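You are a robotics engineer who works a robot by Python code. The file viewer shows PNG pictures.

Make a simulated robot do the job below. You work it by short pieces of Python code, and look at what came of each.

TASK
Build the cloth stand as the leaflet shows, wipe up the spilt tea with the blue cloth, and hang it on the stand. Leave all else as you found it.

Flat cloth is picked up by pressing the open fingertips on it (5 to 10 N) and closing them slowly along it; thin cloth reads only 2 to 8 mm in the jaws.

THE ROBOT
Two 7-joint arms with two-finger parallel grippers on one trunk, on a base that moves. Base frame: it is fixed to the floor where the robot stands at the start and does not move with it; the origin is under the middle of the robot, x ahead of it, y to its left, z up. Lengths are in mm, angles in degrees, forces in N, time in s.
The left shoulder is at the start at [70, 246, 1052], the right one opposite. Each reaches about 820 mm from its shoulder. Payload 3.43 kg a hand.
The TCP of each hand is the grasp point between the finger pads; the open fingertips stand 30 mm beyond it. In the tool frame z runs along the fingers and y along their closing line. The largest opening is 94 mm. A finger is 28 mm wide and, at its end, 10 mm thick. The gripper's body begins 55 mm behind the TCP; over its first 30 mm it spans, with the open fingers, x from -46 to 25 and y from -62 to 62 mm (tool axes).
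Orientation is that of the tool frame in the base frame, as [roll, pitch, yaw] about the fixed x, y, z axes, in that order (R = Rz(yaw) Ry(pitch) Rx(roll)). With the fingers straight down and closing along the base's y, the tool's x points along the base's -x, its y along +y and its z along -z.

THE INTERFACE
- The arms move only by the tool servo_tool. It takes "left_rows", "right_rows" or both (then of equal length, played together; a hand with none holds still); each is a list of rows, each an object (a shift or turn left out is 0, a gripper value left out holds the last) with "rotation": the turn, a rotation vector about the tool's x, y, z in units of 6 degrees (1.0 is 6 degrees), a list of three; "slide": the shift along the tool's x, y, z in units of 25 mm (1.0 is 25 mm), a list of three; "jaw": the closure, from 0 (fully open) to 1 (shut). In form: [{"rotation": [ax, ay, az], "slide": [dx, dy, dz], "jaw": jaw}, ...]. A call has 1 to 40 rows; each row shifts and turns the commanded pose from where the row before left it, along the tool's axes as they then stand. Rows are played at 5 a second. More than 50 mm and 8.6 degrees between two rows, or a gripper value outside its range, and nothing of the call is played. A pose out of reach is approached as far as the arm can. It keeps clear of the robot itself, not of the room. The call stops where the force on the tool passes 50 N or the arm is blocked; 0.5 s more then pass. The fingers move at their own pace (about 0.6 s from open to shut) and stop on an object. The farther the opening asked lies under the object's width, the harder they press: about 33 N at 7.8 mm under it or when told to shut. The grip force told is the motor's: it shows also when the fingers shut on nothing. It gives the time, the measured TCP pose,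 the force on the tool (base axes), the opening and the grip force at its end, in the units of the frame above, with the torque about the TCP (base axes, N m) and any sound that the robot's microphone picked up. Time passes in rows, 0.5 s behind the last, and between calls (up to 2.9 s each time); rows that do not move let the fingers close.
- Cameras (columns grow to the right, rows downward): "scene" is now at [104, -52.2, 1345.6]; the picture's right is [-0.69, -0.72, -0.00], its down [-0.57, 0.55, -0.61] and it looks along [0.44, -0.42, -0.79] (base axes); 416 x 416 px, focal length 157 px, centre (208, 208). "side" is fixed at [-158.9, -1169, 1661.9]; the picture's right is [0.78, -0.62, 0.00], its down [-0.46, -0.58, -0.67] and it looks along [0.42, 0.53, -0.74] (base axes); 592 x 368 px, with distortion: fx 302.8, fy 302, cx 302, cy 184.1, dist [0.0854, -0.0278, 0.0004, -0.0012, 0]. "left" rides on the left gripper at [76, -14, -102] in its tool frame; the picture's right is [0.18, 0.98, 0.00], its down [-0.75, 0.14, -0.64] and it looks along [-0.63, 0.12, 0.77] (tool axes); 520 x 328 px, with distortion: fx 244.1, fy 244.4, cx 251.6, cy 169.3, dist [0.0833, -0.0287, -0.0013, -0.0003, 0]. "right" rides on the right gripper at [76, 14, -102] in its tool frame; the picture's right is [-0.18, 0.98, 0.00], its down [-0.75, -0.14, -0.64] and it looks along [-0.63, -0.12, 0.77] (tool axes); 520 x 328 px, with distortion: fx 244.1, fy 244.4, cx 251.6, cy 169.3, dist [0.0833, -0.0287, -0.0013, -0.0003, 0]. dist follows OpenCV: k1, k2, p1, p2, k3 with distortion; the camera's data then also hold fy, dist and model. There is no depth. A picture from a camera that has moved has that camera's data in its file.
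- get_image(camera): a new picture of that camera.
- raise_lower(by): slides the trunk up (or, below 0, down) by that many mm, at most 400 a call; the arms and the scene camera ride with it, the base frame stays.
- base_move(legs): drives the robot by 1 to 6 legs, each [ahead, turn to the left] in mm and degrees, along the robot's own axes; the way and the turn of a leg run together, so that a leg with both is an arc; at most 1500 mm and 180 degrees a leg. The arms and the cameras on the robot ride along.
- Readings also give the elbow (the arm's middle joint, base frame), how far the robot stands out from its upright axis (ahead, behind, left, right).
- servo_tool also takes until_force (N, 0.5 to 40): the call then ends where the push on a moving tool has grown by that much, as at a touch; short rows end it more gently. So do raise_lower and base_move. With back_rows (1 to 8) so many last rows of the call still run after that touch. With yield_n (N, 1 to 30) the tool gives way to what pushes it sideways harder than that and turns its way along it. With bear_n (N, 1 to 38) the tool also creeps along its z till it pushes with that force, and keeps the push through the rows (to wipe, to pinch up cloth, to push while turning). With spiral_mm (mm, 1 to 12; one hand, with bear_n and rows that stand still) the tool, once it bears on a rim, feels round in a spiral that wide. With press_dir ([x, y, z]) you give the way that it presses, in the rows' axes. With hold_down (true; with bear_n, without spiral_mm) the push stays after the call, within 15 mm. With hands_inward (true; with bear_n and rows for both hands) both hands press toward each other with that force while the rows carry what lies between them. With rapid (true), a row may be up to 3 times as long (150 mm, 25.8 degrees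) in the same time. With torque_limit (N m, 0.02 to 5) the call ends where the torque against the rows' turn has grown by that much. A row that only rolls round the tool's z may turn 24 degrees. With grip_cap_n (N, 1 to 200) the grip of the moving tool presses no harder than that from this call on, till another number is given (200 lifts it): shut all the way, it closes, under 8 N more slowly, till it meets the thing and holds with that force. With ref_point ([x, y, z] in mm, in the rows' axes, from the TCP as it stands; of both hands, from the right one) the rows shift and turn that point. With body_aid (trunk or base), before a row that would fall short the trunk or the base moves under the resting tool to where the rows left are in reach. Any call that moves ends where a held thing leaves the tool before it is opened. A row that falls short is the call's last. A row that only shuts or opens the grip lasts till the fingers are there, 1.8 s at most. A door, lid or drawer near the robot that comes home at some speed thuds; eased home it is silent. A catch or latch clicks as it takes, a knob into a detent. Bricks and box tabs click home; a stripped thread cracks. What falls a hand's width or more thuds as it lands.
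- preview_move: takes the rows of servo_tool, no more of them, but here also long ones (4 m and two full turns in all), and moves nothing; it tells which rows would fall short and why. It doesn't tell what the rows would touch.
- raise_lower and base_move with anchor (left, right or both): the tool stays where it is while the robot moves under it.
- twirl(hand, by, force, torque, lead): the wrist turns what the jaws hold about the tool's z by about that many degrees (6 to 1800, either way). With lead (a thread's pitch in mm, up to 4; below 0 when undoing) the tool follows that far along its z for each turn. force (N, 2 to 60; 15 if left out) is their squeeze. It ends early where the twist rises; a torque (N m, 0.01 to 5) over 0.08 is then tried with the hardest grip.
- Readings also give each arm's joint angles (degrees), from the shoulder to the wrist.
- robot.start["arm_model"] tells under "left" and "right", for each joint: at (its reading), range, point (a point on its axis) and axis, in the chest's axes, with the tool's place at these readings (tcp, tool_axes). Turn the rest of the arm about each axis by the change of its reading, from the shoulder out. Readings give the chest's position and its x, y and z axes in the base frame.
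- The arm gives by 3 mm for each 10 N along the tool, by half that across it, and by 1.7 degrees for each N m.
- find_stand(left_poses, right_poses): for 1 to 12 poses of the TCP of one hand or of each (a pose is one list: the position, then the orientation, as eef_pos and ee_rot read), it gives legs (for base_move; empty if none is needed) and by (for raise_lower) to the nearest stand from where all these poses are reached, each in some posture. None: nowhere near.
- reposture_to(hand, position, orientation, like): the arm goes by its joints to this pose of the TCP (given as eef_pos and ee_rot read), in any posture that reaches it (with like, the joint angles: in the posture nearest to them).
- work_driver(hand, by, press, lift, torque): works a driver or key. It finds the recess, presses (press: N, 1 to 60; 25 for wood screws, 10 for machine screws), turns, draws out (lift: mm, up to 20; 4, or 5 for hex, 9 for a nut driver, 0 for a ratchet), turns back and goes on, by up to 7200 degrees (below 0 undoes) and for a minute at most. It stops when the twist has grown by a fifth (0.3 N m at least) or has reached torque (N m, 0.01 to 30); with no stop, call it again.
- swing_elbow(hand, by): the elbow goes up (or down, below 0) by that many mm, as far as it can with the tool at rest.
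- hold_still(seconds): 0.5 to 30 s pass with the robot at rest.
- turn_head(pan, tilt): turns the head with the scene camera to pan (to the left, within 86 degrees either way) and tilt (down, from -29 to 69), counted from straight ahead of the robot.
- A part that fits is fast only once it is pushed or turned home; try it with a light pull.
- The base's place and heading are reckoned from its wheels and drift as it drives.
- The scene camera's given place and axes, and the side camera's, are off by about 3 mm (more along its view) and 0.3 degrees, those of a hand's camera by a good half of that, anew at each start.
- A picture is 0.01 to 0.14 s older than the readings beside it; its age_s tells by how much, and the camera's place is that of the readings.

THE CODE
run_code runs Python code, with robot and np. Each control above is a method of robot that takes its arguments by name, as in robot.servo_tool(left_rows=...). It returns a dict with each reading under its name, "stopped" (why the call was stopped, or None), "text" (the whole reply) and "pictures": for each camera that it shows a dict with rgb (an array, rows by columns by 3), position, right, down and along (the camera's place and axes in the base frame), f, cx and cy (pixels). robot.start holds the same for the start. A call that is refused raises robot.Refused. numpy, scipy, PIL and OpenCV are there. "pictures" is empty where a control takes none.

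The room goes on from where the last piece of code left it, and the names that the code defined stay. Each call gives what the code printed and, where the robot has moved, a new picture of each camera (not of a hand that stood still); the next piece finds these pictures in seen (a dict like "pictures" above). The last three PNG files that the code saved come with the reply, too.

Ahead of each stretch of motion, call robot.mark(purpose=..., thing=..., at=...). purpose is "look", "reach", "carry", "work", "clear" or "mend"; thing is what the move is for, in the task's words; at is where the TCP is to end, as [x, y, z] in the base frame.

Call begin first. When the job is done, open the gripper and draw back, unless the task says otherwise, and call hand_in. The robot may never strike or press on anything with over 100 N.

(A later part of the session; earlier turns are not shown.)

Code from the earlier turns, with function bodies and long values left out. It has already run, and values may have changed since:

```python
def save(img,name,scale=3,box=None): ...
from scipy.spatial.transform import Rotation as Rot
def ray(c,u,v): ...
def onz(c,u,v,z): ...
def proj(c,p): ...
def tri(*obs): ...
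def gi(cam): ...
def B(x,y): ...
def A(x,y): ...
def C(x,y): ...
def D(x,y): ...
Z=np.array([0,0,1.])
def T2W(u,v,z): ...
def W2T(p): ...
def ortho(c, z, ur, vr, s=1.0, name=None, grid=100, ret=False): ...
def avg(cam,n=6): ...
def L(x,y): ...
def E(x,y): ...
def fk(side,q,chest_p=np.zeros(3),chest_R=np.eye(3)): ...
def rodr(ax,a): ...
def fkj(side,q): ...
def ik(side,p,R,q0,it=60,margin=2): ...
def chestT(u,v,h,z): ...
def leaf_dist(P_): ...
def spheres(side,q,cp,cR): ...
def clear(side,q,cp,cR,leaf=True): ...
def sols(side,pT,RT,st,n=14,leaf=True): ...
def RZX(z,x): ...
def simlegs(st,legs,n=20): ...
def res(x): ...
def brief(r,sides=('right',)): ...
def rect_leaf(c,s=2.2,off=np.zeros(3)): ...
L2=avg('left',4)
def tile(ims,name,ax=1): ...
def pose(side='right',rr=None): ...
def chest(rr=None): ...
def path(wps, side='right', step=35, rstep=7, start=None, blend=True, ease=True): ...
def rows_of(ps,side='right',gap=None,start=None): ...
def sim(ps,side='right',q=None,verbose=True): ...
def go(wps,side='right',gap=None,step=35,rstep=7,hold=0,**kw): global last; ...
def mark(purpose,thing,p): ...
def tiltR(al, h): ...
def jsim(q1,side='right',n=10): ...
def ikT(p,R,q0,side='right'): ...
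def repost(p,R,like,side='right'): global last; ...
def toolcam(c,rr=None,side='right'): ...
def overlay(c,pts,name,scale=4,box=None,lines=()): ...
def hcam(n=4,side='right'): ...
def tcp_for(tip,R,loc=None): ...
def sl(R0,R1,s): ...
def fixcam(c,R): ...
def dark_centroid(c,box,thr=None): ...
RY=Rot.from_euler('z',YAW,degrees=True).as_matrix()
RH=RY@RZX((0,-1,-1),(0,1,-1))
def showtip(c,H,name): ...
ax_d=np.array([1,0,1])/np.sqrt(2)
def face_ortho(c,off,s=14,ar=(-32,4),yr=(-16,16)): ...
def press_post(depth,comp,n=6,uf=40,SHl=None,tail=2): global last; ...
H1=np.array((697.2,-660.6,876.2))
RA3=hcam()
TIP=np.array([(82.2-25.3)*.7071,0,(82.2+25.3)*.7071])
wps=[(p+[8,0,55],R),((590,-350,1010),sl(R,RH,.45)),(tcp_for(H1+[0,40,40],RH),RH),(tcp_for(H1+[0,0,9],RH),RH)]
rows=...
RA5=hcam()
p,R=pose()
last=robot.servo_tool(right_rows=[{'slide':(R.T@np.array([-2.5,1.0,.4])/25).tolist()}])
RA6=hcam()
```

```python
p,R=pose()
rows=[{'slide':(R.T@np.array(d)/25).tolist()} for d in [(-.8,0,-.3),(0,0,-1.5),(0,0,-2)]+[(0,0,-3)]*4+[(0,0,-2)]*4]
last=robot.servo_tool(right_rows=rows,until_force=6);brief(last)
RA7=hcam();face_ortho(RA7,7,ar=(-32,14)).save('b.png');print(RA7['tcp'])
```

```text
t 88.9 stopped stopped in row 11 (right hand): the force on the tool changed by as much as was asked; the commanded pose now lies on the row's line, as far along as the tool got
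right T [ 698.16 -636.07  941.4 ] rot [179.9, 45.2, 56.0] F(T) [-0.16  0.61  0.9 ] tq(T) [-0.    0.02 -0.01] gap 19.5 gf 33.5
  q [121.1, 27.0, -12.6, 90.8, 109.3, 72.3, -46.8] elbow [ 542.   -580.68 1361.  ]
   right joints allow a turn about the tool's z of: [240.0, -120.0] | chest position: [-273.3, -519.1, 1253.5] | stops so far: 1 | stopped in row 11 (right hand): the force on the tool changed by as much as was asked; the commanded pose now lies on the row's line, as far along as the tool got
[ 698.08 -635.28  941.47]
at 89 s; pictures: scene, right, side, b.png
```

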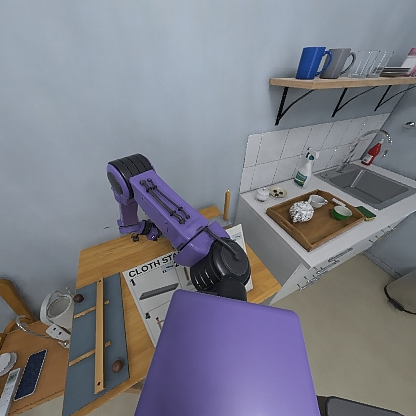

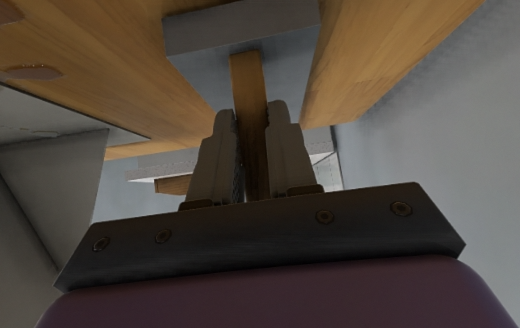

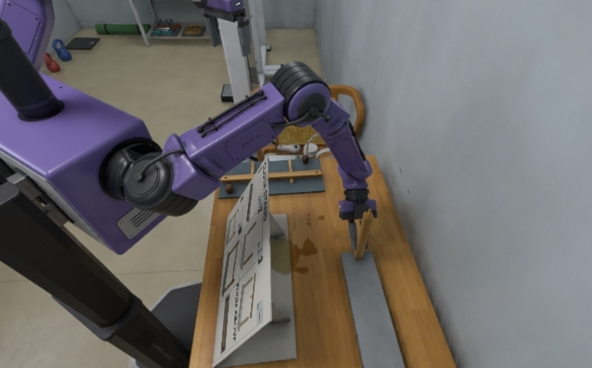

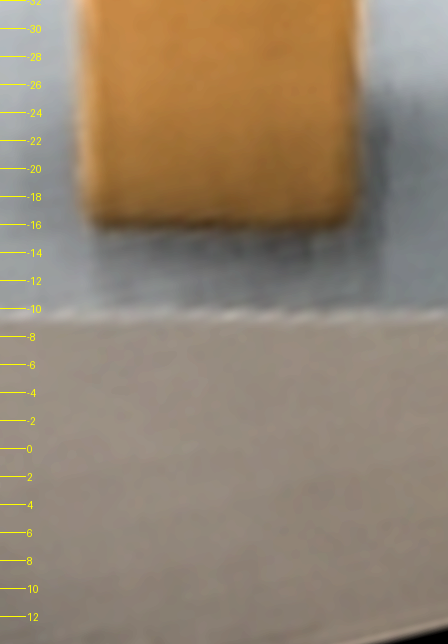

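```python
SH=TIP-17.5*ax_d
press_post(10,1.0,n=4,uf=None,tail=3)
RA8=hcam()
press_post(-11.8,-1.0,n=4,uf=None,tail=3)
RA9=hcam();print(RA8['tcp'],RA9['tcp'])
tile([face_ortho(c,7,ar=(-32,0)) for c in (RA7,RA8,RA9)],'b.png')
```

```text
final z axis [-0.01 -0.7  -0.72]
t 90.3 stopped None
right T [ 698.   -636.18  941.4 ] rot [178.9, 45.2, 55.4] F(T) [ 3.1  -3.12 27.1 ] tq(T) [-0.62  0.09  0.03] gap 19.5 gf 33.2
  q [120.4, 27.0, -12.3, 90.2, 108.9, 72.2, -46.2] elbow [ 542.54 -577.83 1360.5 ]
   right joints allow a turn about the tool's z of: [240.0, -120.0] | chest position: [-275.6, -514.5, 1254.6] | stops so far: 1
final z axis [-0.   -0.72 -0.69]
t 91.8 stopped None
right T [ 697.03 -635.97  943.  ] rot [179.4, 45.0, 55.7] F(T) [ 0.49 -0.39  0.1 ] tq(T) [-0.03  0.03 -0.02] gap 19.5 gf 33.2
  q [121.8, 27.1, -12.6, 91.6, 108.8, 72.1, -46.1] elbow [ 542.57 -581.75 1364.9 ]
   right joints allow a turn about the tool's z of: [240.0, -120.0] | chest position: [-273.7, -518.7, 1254.1] | stops so far: 1
[ 698.27 -635.15  940.79] [ 696.93 -635.06  942.76]
at 92 s; pictures: scene, side, b.png
```

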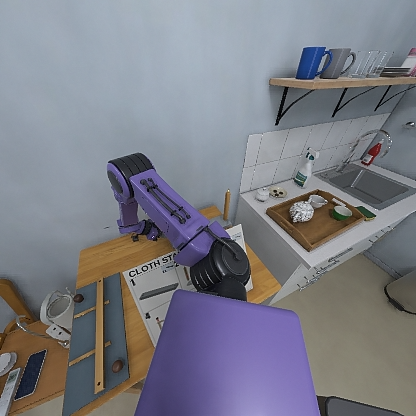

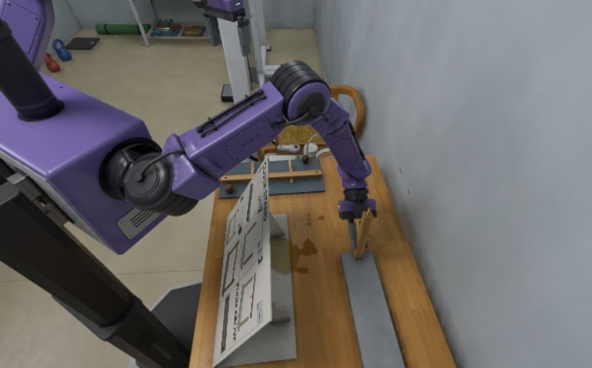

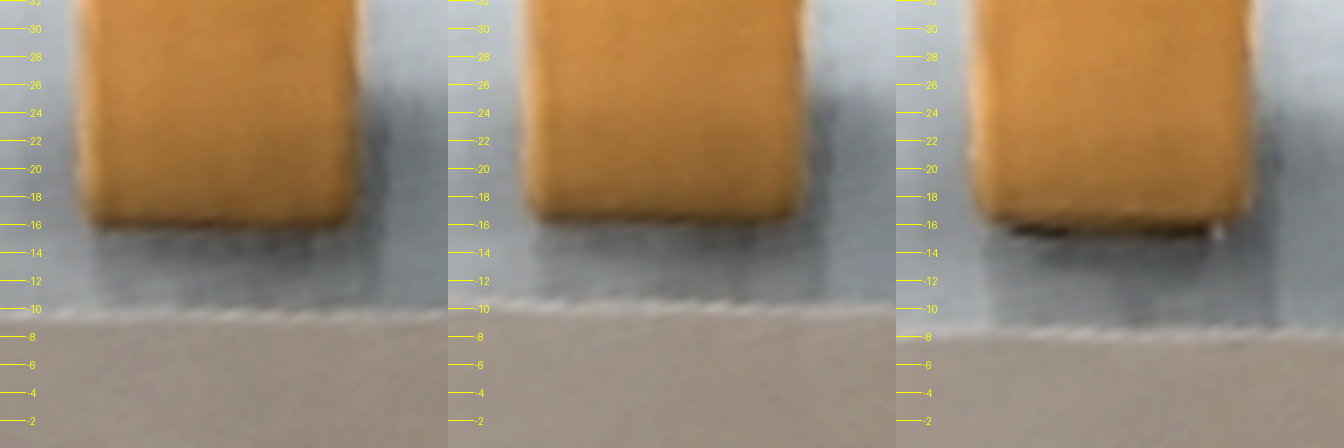

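```python
p,R=pose()
Rn=RH
last=robot.servo_tool(right_rows=[{'slide':(R.T@np.array([0,0,-3.5])/25).tolist()},{},{'jaw':.55},{}]);brief(last)
_clear0=clear
def clear(side,q,cp,cR,leaf=True):
    c=_clear0(side,q,cp,cR,leaf);o='left' if side=='right' else 'right'
    A_=spheres(side,q,cp,cR)[3:];B_=spheres(o,last[o+'_joint angles'],cp,cR)[3:]
    pt,Ro=pose(o);B_=np.vstack([B_,np.r_[pt+Ro@[0,50,0],32],np.r_[pt+Ro@[0,-50,0],32]])
    d=np.linalg.norm(A_[:,None,:3]-B_[None,:,:3],axis=2)-A_[:,None,3]-B_[None,:,3]
    return min(c,d.min())
p,R=pose()
RBar=Rot.from_euler('z',-1.1,degrees=True).as_matrix()@tiltR(45,(1,0,0));gBar=np.array((546,-311,892.5));hovB=gBar+[-30,0,65]
wps=[(p+[0,65,40],R),((620,-400,1000),sl(R,RBar,.55)),(hovB,RBar)]
ps=path(wps,step=42,rstep=7.5);print(len(ps));q=sim(ps);print(robot.preview_move(right_rows=rows_of(ps))['text'])
ps2=path([(gBar,RBar)],start=ps[-1]);q=sim(ps2,q=q)
RBP=RY@tiltR(45,(0,-1,0))
ps3=path([(gBar+[10,0,60],RBar),((690,-450,1120),sl(RBar,RBP,.75)),((712,-580,1165),RBP),((712,-904,1150),RBP),((692,-904,1105),RBP)],start=ps2[-1]);sim(ps3,q=q)
print(robot.preview_move(right_rows=rows_of([ps[2],ps[8],ps[13],ps[-1],ps2[-1]]+ps3[2::3]))['text'])
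```

```text
t 93.0 stopped None
right T [ 697.76 -635.26  939.9 ] rot [179.5, 45.0, 55.7] F(T) [ 0.36 -0.36  0.6 ] tq(T) [-0.01  0.02  0.  ] gap 42.0 gf 0.1
  q [121.1, 27.3, -12.4, 91.1, 108.8, 72.0, -46.0] elbow [ 545.59 -582.17 1358.  ]
   right joints allow a turn about the tool's z of: [240.0, -120.0] | chest position: [-273.8, -518.4, 1254.1] | stops so far: 1
19
0 [ 698. -618.  950.] [122.  26. -11.  90. 110.  75. -48.] elb [ 538. -575. 1365.] clr 89 dq 3
3 [ 684. -540.  984.] [126.  21.  -6.  90. 114.  78. -39.] elb [ 519. -562. 1390.] clr 133 dq 8
6 [ 657. -482.  990.] [132.  20.  -2.  97. 118.  66. -11.] elb [ 503. -566. 1416.] clr 126 dq 10
9 [ 631. -424.  997.] [136.  14.   1. 103. 120.  52.  20.] elb [ 476. -551. 1437.] clr 99 dq 11
12 [ 595. -379.  990.] [137.  -2.   2. 110. 121.  35.  60.] elb [ 417. -502. 1447.] clr 65 dq 15
15 [ 552. -342.  972.] [135. -20.   4. 112. 107.  28. 112.] elb [ 338. -450. 1426.] clr 60 dq 22
18 [ 516. -311.  958.] [129. -21.  14. 108.  84.  49. 141.] elb [ 341. -434. 1401.] clr 57 dq 5
every row is in reach
0 [ 521. -311.  947.] [127. -21.  13. 107.  83.  49. 142.] elb [ 346. -429. 1392.] clr 58 dq 2
3 [ 546. -311.  892.] [115. -21.   6.  99.  78.  47. 147.] elb [ 364. -413. 1343.] clr 49 dq 2
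0 [ 549. -311.  909.] [118. -20.   7. 101.  79.  46. 145.] elb [ 363. -417. 1357.] clr 55 dq 3
3 [ 578. -334.  980.] [129. -13.   9. 105.  91.  52. 133.] elb [ 379. -450. 1410.] clr 55 dq 5
6 [ 619. -376. 1031.] [134.  -6.   6. 101. 103.  64. 122.] elb [ 405. -480. 1432.] clr 56 dq 4
9 [ 659. -418. 1081.] [136.  -0.  -0.  94. 110.  78. 113.] elb [ 425. -504. 1443.] clr 84 dq 5
12 [ 693. -473. 1127.] [138.   5.  -9.  87. 114.  92. 106.] elb [ 443. -528. 1449.] clr 124 dq 3
15 [ 709. -567. 1159.] [144.  11. -19.  89. 114.  97. 104.] elb [ 455. -571. 1468.] clr 106 dq 4
18 [ 712. -668. 1161.] [153.  16. -29.  99. 111.  88. 106.] elb [ 454. -622. 1488.] clr 101 dq 4
21 [ 712. -770. 1156.] [161.  21. -42. 105. 106.  78. 105.] elb [ 451. -669. 1496.] clr 101 dq 4
24 [ 712. -871. 1151.] [166.  26. -56. 105. 102.  69. 103.] elb [ 452. -712. 1494.] clr 101 dq 5
27 [ 692. -904. 1105.] [166.  30. -60. 108.  98.  60. 111.] elb [ 466. -727. 1481.] clr 121 dq 3
every row is in reach
at 93 s; pictures: scene, right, side
```

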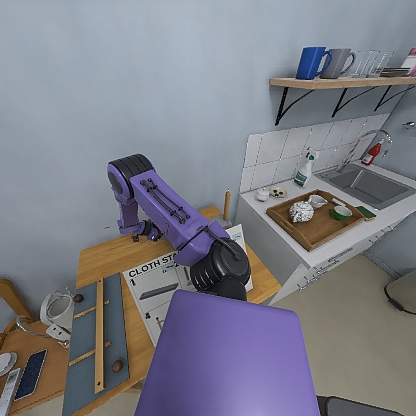

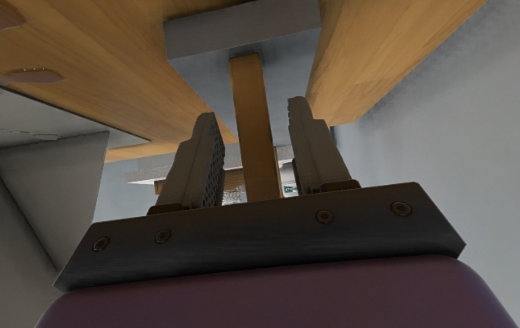

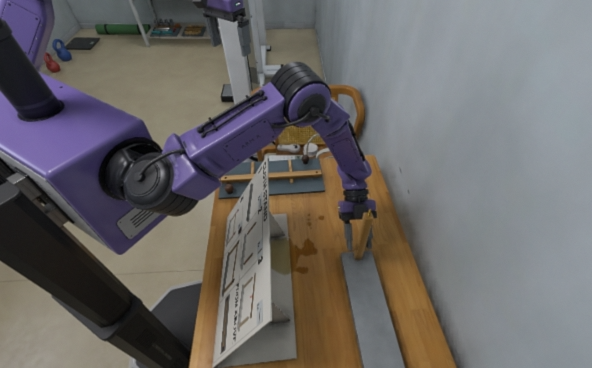

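```python
mark("reach","bar",gBar)
go(wps,gap=40,step=42,rstep=7.5)
RB1=hcam();save(RB1['rgb'],'a.png',2.5)
L2c=dict(L2)
tile([ortho(c,877.5,(500,670),(-360,-210),4.5,grid=10) for c in (RB1,L2)],'b.png')
print(W2T(RB1['position']))
```

```text
t 98.0 stopped None
right T [ 515.86 -310.18  957.6 ] rot [-179.9, -44.6, -34.3] F(T) [-0.1   0.53 -0.2 ] tq(T) [ 0.02  0.01 -0.02] gap 40.3 gf 0.0
  q [122.5, -1.8, 24.6, 108.2, 62.9, 70.1, 134.4] elbow [ 431.62 -464.69 1388.3 ]
   right joints allow a turn about the tool's z of: [150.0, -200.0] | chest position: [-273.8, -518.5, 1254.5] | stops so far: 1
   clearance 70
[ 496.9  -322.5  1082.84]
at 98 s; pictures: scene, right, side, a.png, b.png
```

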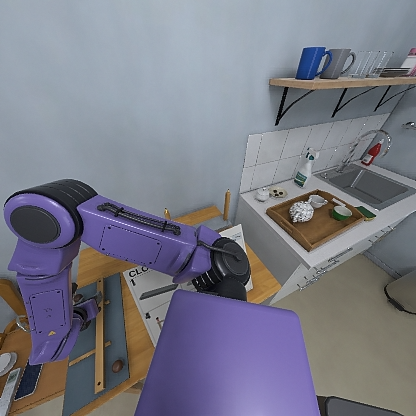

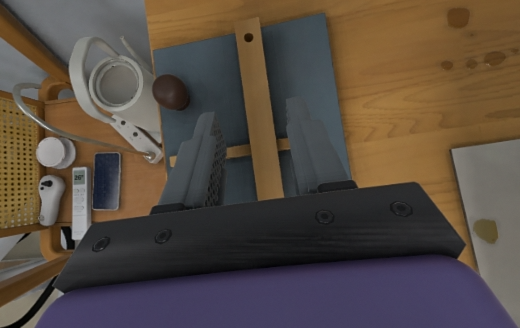

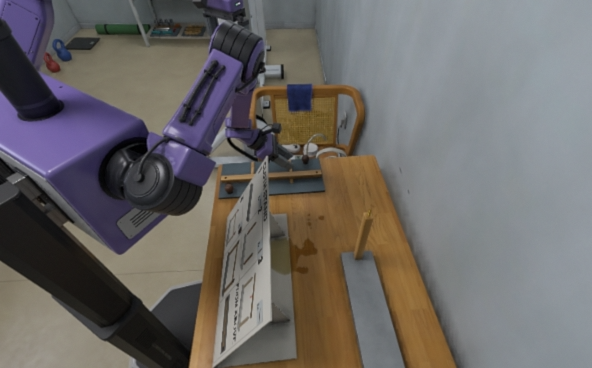

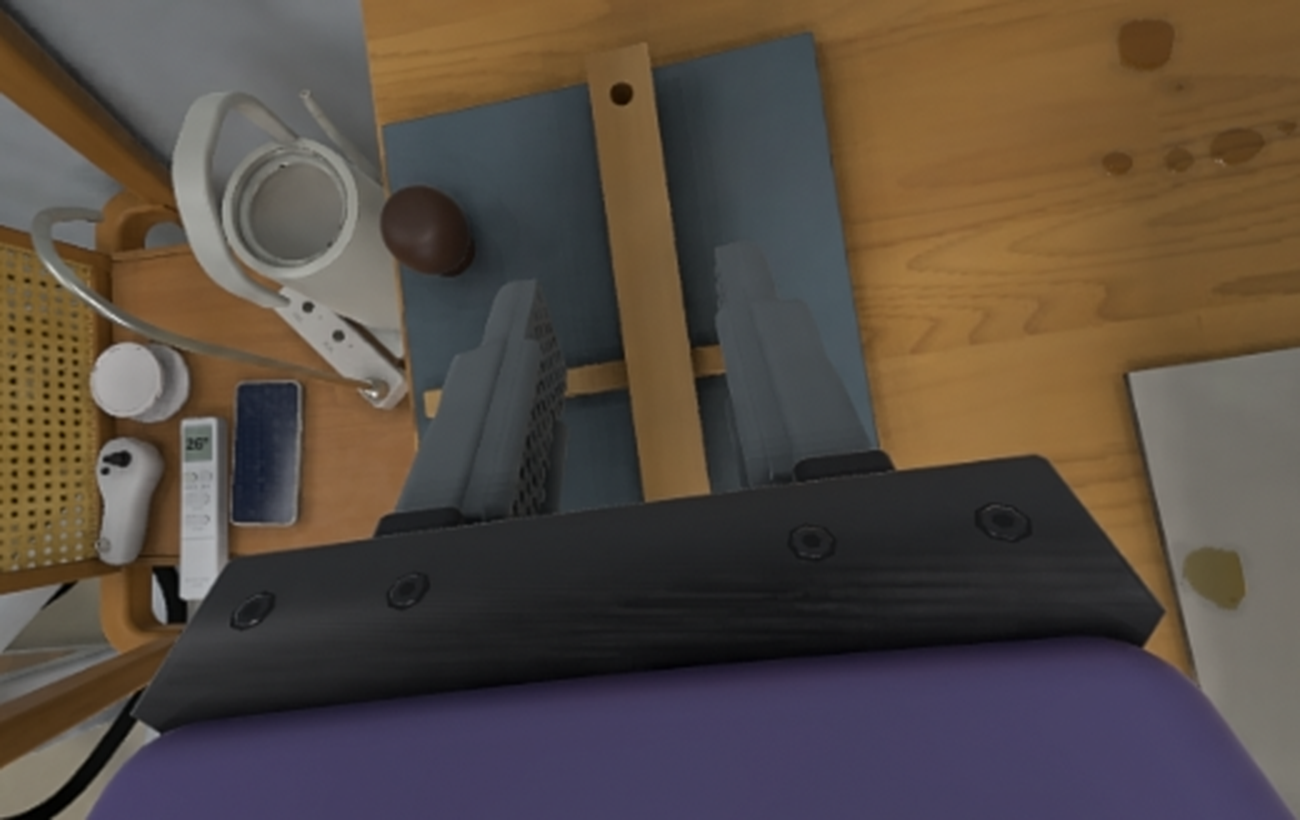

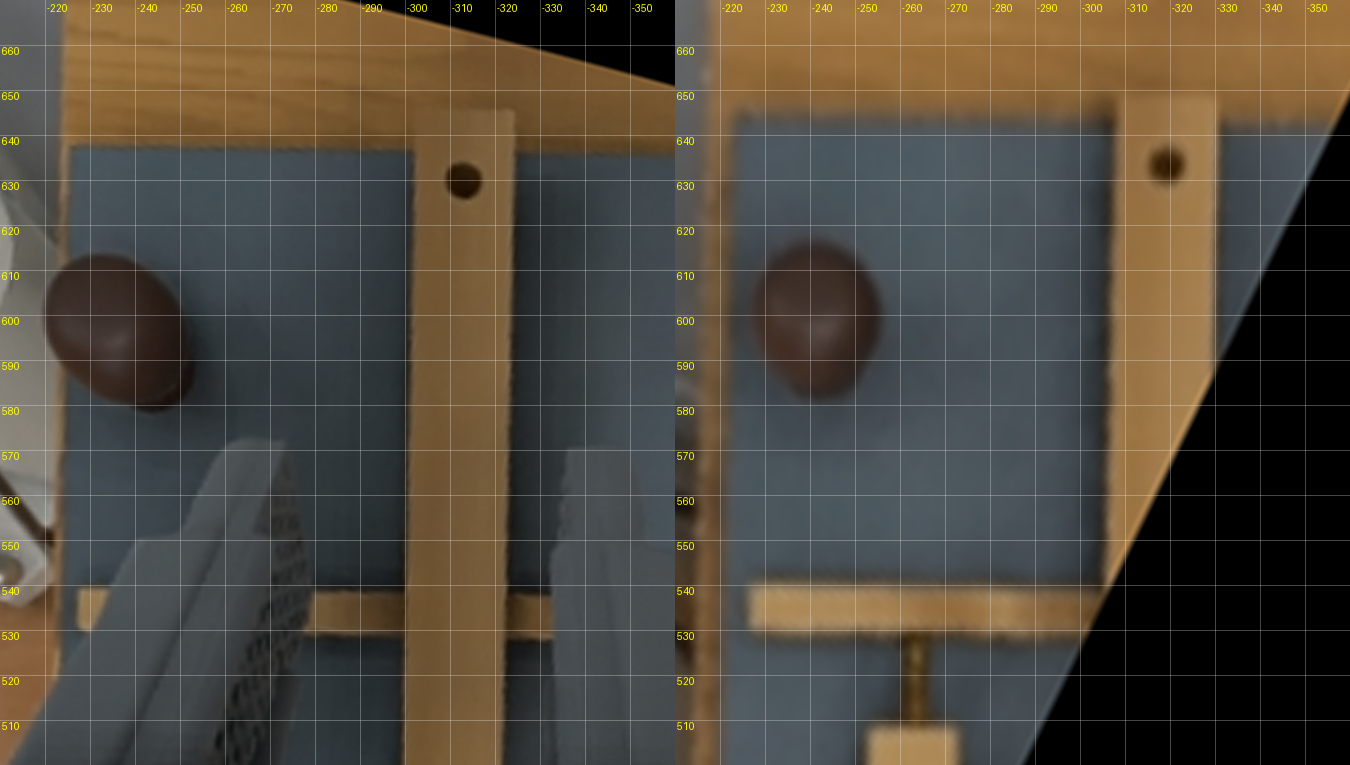

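```python
RBar=Rot.from_euler('z',-1.26,degrees=True).as_matrix()@tiltR(45,(1,0,0));gBar=np.array((548.5,-311.3,895.0))
go([(gBar,RBar)],gap=36,step=22)
RB2=hcam();save(RB2['rgb'],'a.png',4,(140,0,400,230));print(RB2['tcp'])
tile([ortho(c,880,(520,660),(-350,-270),6,grid=10) for c in (RB1,RB2)],'b.png')
```

```text
t 99.5 stopped None
right T [ 548.8  -311.33  895.7 ] rot [179.7, -45.1, -34.1] F(T) [ 0.02 -0.94  0.8 ] tq(T) [0.04 0.01 0.  ] gap 36.2 gf 0.0
  q [111.4, -2.3, 19.2, 98.9, 58.1, 66.3, 137.8] elbow [ 444.65 -446.93 1333.1 ]
   right joints allow a turn about the tool's z of: [130.0, -180.0] | chest position: [-273.0, -518.7, 1253.8] | stops so far: 1
   clearance 52
[ 548.17 -310.73  895.96]
at 100 s; pictures: scene, right, side, a.png, b.png
```

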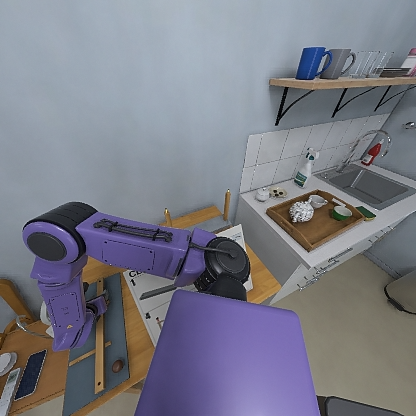

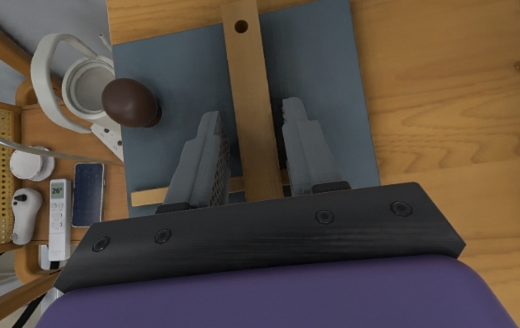

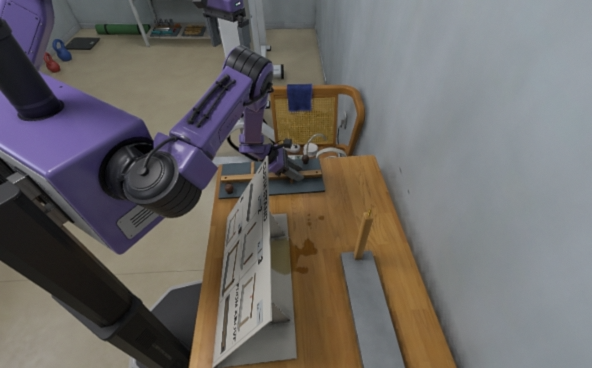

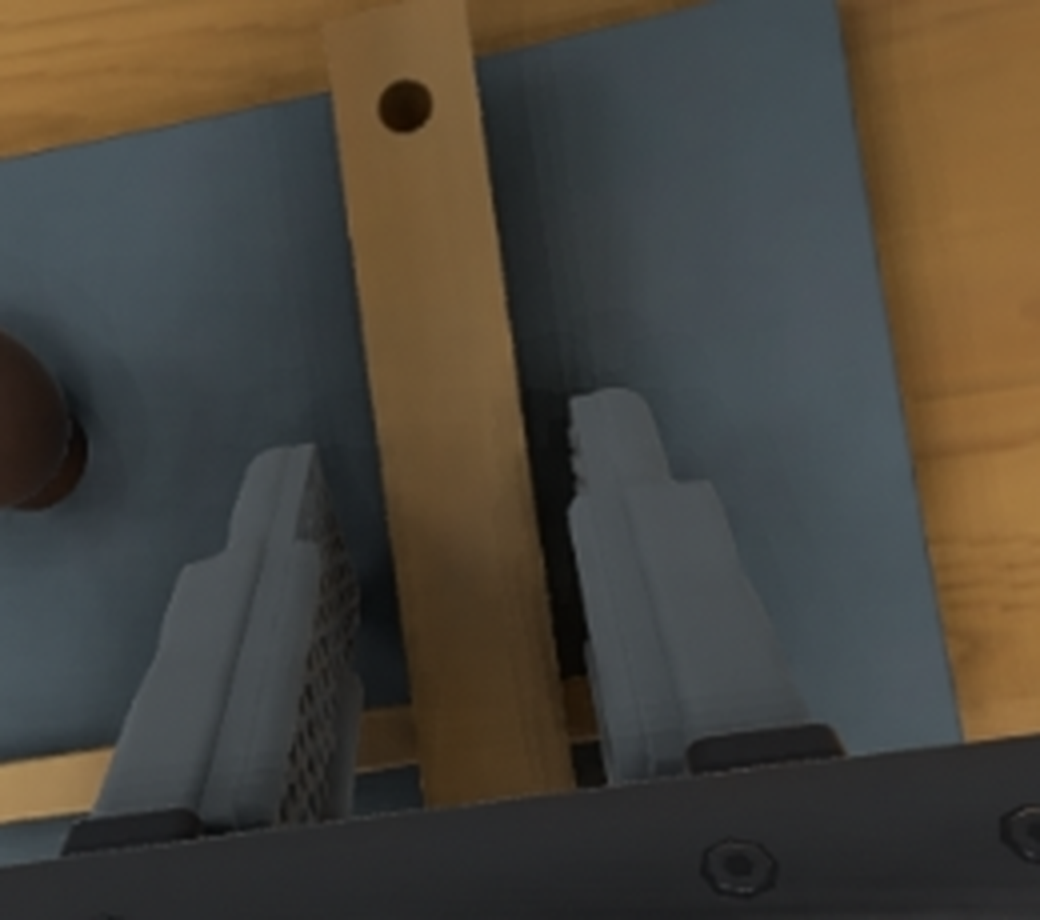

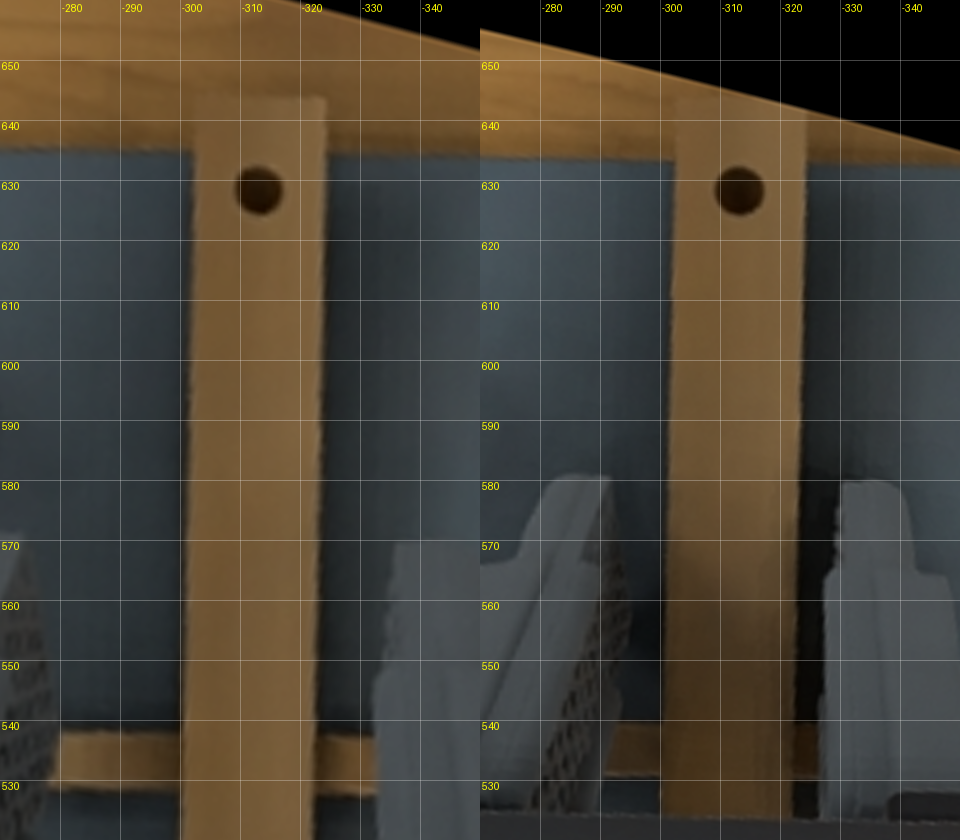

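```python
p,R=pose()
last=robot.servo_tool(right_rows=[{'slide':(R.T@np.array([0,-.4,-1.])/25).tolist(),'jaw':.73},{},{'jaw':1.0},{}]);brief(last)
RB3=hcam();print(RB3['tcp']);ortho(RB3,880,(520,660),(-350,-270),6,'b.png',grid=10)
p,R=pose()
RBP=RY@tiltR(45,(0,-1,0))
wps=[(p+[8,0,60],R),((690,-450,1120),sl(R,RBP,.75)),((722,-580,1150),RBP)]
ps=path(wps);sim(ps);print(robot.preview_move(right_rows=rows_of(ps))['text'])
E1=R.T@np.array([96,0,-31]);E2=R.T@np.array([-259,0,-31])
for a,b in ps[::2]:print((a+b@E1).round(),(a+b@E2).round())
```

```text
t 100.4 stopped None
right T [ 549.05 -311.53  895.3 ] rot [179.7, -45.1, -34.2] F(T) [-0.18 -0.83  0.9 ] tq(T) [ 0.04 -0.04  0.02] gap 21.2 gf 33.2
  q [111.3, -2.3, 19.2, 98.8, 58.0, 66.2, 137.8] elbow [ 446.48 -444.79 1331.  ]
   right joints allow a turn about the tool's z of: [130.0, -180.0] | chest position: [-273.2, -518.8, 1253.8] | stops so far: 1
[ 548.39 -310.97  895.56]
0 [ 551. -312.  911.] [114.  -1.  20. 101.  59.  66. 136.] elb [ 446. -452. 1347.] clr 68 dq 3
3 [ 579. -334.  982.] [125.   4.  20. 105.  69.  71. 129.] elb [ 455. -487. 1398.] clr 73 dq 5
6 [ 619. -376. 1032.] [131.  10.  17. 101.  81.  80. 122.] elb [ 468. -519. 1420.] clr 74 dq 3
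9 [ 659. -417. 1081.] [135.  14.  12.  94.  89.  92. 115.] elb [ 477. -545. 1433.] clr 95 dq 4
12 [ 695. -471. 1124.] [138.  18.   4.  87.  94. 103. 109.] elb [ 486. -570. 1440.] clr 140 dq 3
15 [ 718. -564. 1146.] [145.  25.  -7.  87.  94. 107. 108.] elb [ 496. -620. 1451.] clr 98 dq 4
16 [ 722. -580. 1150.] [146.  26.  -9.  87.  94. 108. 108.] elb [ 497. -627. 1452.] clr 91 dq 2
every row is in reach
[ 647. -312.  880.] [ 292. -312.  880.]
[ 662. -328.  934.] [ 308. -302.  934.]
[ 684. -377.  968.] [ 345. -269.  968.]
[ 701. -425. 1001.] [ 397. -242. 1001.]
[ 714. -471. 1034.] [ 461. -221. 1034.]
[ 723. -512. 1066.] [ 535. -211. 1067.]
[ 727. -561. 1093.] [ 609. -226. 1093.]
[ 725. -628. 1108.] [ 672. -277. 1108.]
[ 723. -676. 1119.] [ 720. -321. 1119.]
at 100 s; pictures: scene, right, side, b.png
```

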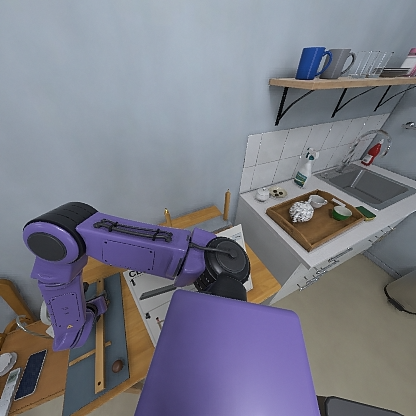

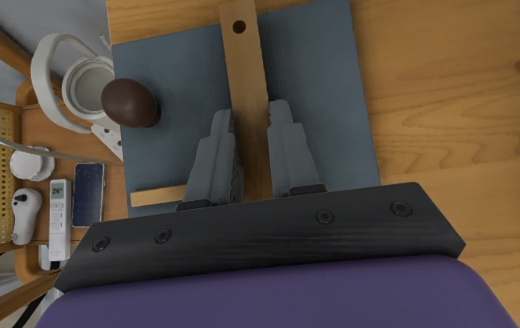

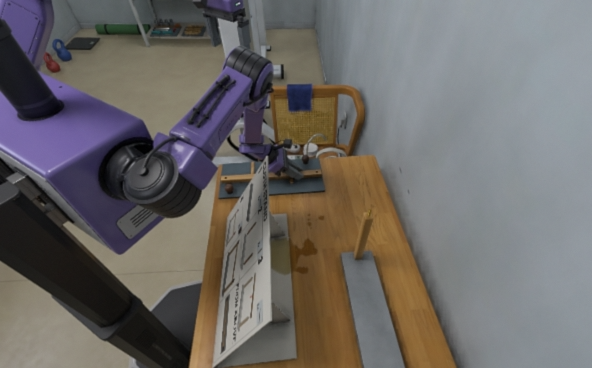

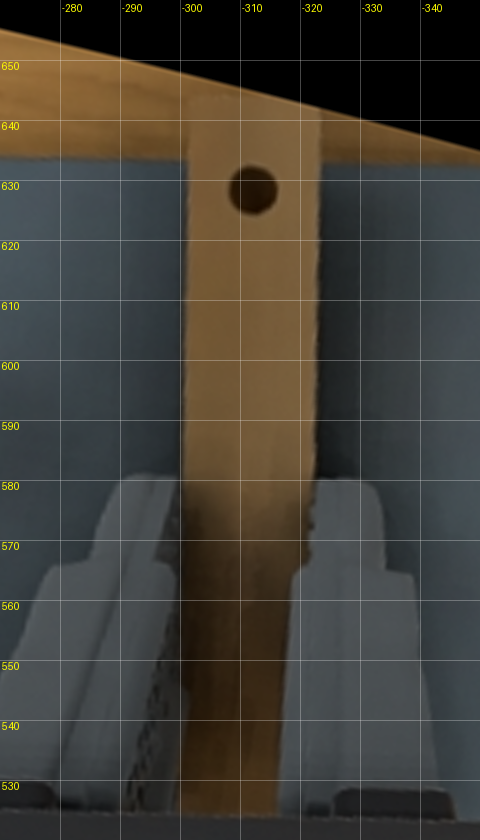

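```python
mark("carry","bar",(692.5,-904,1107))
go(wps)
RB4=hcam();save(RB4['rgb'],'a.png',4,(140,0,400,230));print(RB4['tcp'])
sdE=avg('side',4);save(sdE['rgb'],'b.png',7,(320,120,440,270))
```

```text
t 104.4 stopped None
right T [ 725.44 -580.2  1147.8 ] rot [-179.9, -44.9, -124.0] F(T) [ 0.33 -0.14 -1.6 ] tq(T) [-0.11  0.02 -0.03] gap 21.1 gf 32.6
  q [145.7, 26.1, -9.3, 86.7, 94.5, 107.6, 107.6] elbow [ 496.51 -627.4  1453.2 ]
   right joints allow a turn about the tool's z of: [60.0, -280.0] | chest position: [-273.0, -518.9, 1253.5] | stops so far: 1
   clearance 88
[ 724.71 -579.82 1147.91]
at 104 s; pictures: scene, right, side, a.png, b.png
```

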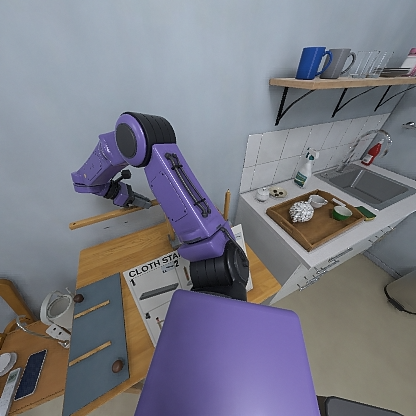

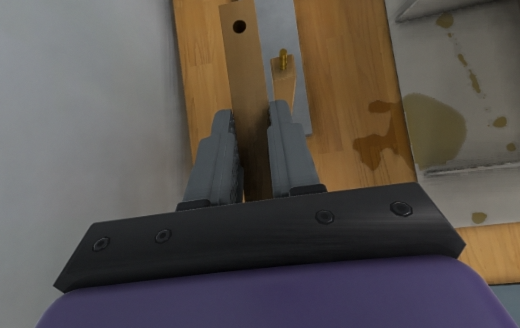

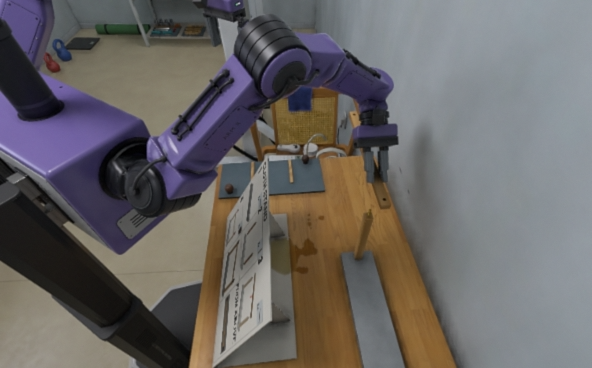

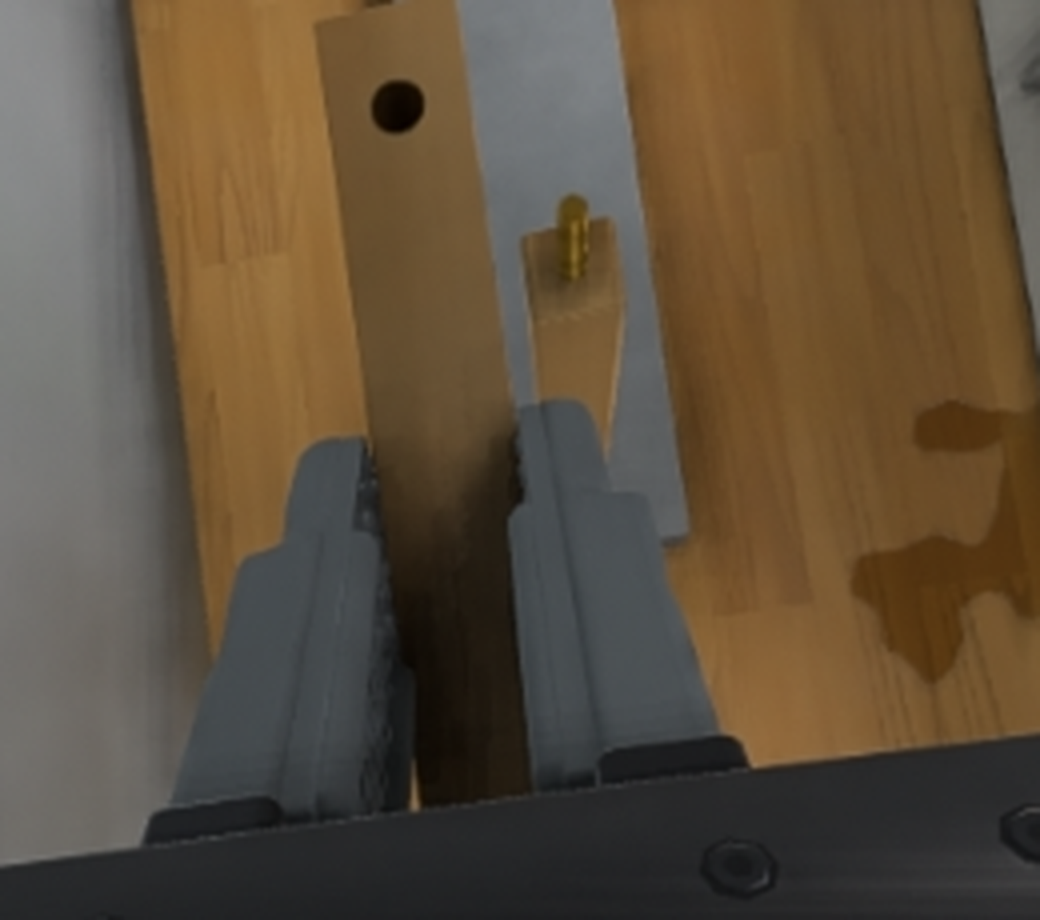

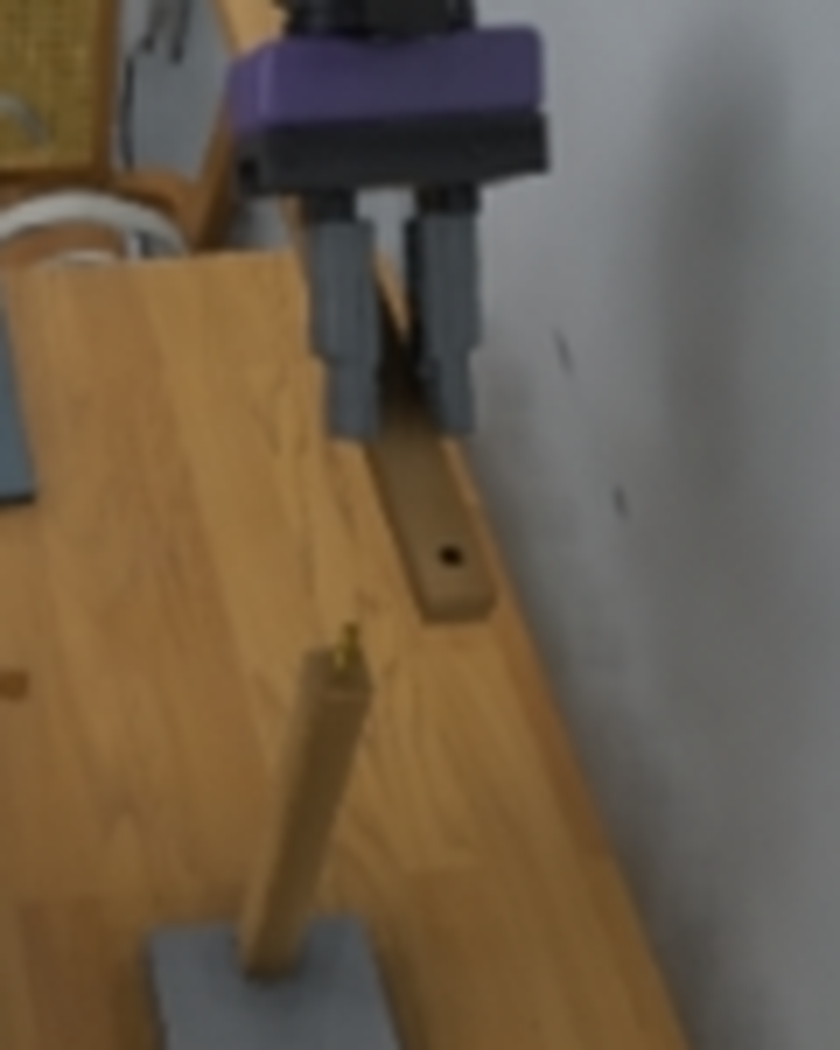

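```python
for c in (RB3,RB4):print(dark_centroid(c,(231,18,249,35)))
tile([ortho(RB4,1076.2,(675,720),(-685,-635),10,grid=5),ortho(RB4,1101,(675,720),(-685,-635),10,grid=5)],'a.png')
zt=RB4['tcp'][2]-15.6
ortho(RB4,zt,(700,750),(-690,-570),10,'b.png',grid=5)
ortho(RB4,876.2,(630,760),(-1010,-620),3.4,'c.png',grid=20)
print(W2T(RB4['position']),RB4['R'])
```

```text
(np.float64(238.73506213531226), np.float64(26.47503516780446))
(np.float64(238.92231079433554), np.float64(26.273506517865513))
[ 712.52 -560.46 1273.09] [[-0.01 -1.   -0.01]
 [-0.71  0.02 -0.71]
 [ 0.71 -0.   -0.71]]
at 104 s; pictures: a.png, b.png, c.png
```

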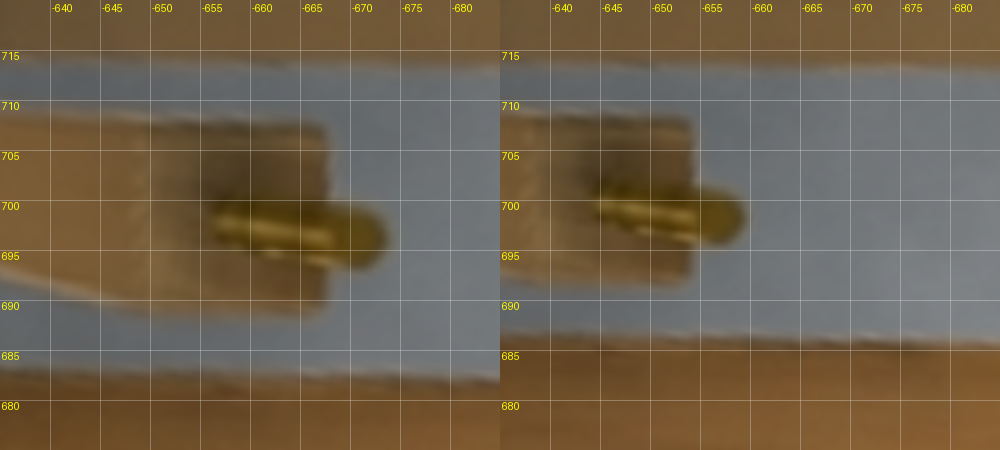

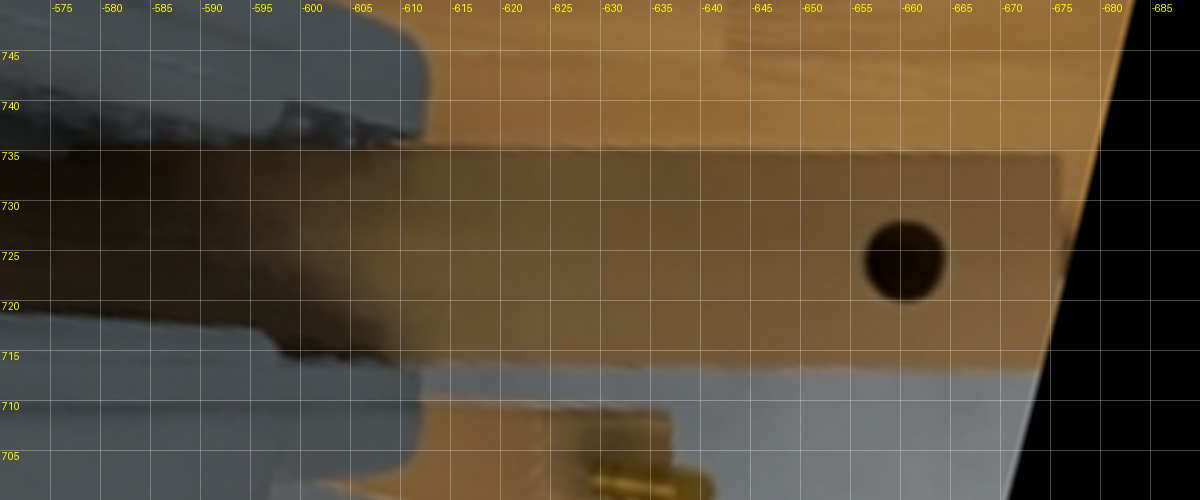

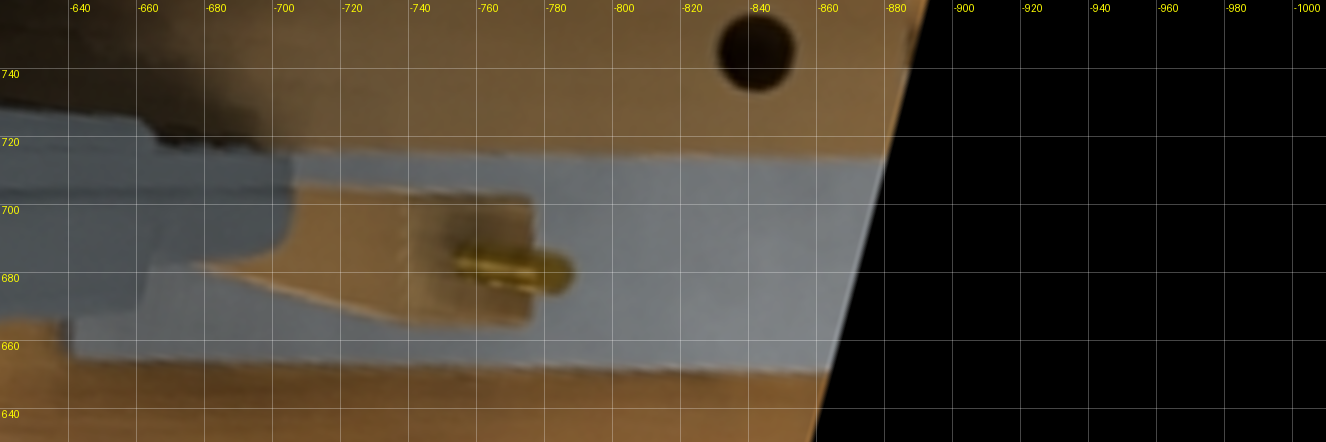

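```python
Rr=RB4['R'];HT=Rr.T@(np.array((724.0,-660.5,zt))-RB4['tcp'])     # far hole, top, tool frame
bdir=Rr.T@np.array([np.sin(np.radians(.83)),np.cos(np.radians(.83)),0]);bup=Rr.T@Z
print(HT,bdir,bup)
# from the grasp: bar was level there
print(RB3['R'].T@Z, RB3['R'].T@(np.array((628.4,-312.1,880))-RB3['tcp']))
HF=HT-16*bup;HN=HF+323.4*bdir
SN=np.array((697.9,-659.3,1096.7));SF=np.array((691.6,-983.2,1096.7))
def barR(yaw,tilt):
    d=np.array([np.sin(np.radians(yaw))*np.cos(np.radians(tilt)),np.cos(np.radians(yaw))*np.cos(np.radians(tilt)),np.sin(np.radians(tilt))])
    up=Z-d*(Z@d);up/=np.linalg.norm(up);W_=np.c_[d,up,np.cross(d,up)]
    b2=bup-bdir*(bup@bdir);b2/=np.linalg.norm(b2);L_=np.c_[bdir,b2,np.cross(bdir,b2)]
    return W_@L_.T
RP=barR(1.1,1.2)
t1=SF+[19,0,6]-RP@HF;print(t1,t1+RP@HN)
go([(t1+[2,40,14],RP),(t1,RP)],step=30,hold=2)
RB5=hcam();save(RB5['rgb'],'a.png',4,(140,0,400,230));print(RB5['tcp'],RB5['tcp']+RB5['R']@HF,RB5['tcp']+RB5['R']@HN)
tile([ortho(RB5,1074.7,(670,715),(-1010,-960),10,grid=5),ortho(RB5,1096.7,(670,715),(-1010,-960),10,grid=5)],'b.png')
```

```text
[46.14 -0.58 68.  ] [-0.71  0.   -0.71] [ 0.71 -0.   -0.71]
[ 0.71  0.   -0.71] [45.46 -0.9  67.66]
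[ 711.68 -903.2  1135.98] [ 716.81 -659.93 1109.47]
t 107.6 stopped None
right T [ 709.07 -902.75 1135.4 ] rot [179.9, -43.9, -124.3] F(T) [-0.23 -0.75 -1.5 ] tq(T) [-0.08 -0.01 -0.01] gap 21.1 gf 32.5
  q [156.0, 22.8, -63.3, 104.0, 119.9, 53.9, 98.0] elbow [ 470.69 -673.38 1481.7 ]
   right joints allow a turn about the tool's z of: [100.0, -270.0] | chest position: [-273.2, -518.3, 1254.4] | stops so far: 1
   clearance 104
[ 708.7  -902.81 1135.74] [ 707.3  -982.92 1102.74] [ 714.47 -659.65 1108.38]
at 108 s; pictures: scene, right, side, a.png, b.png
```

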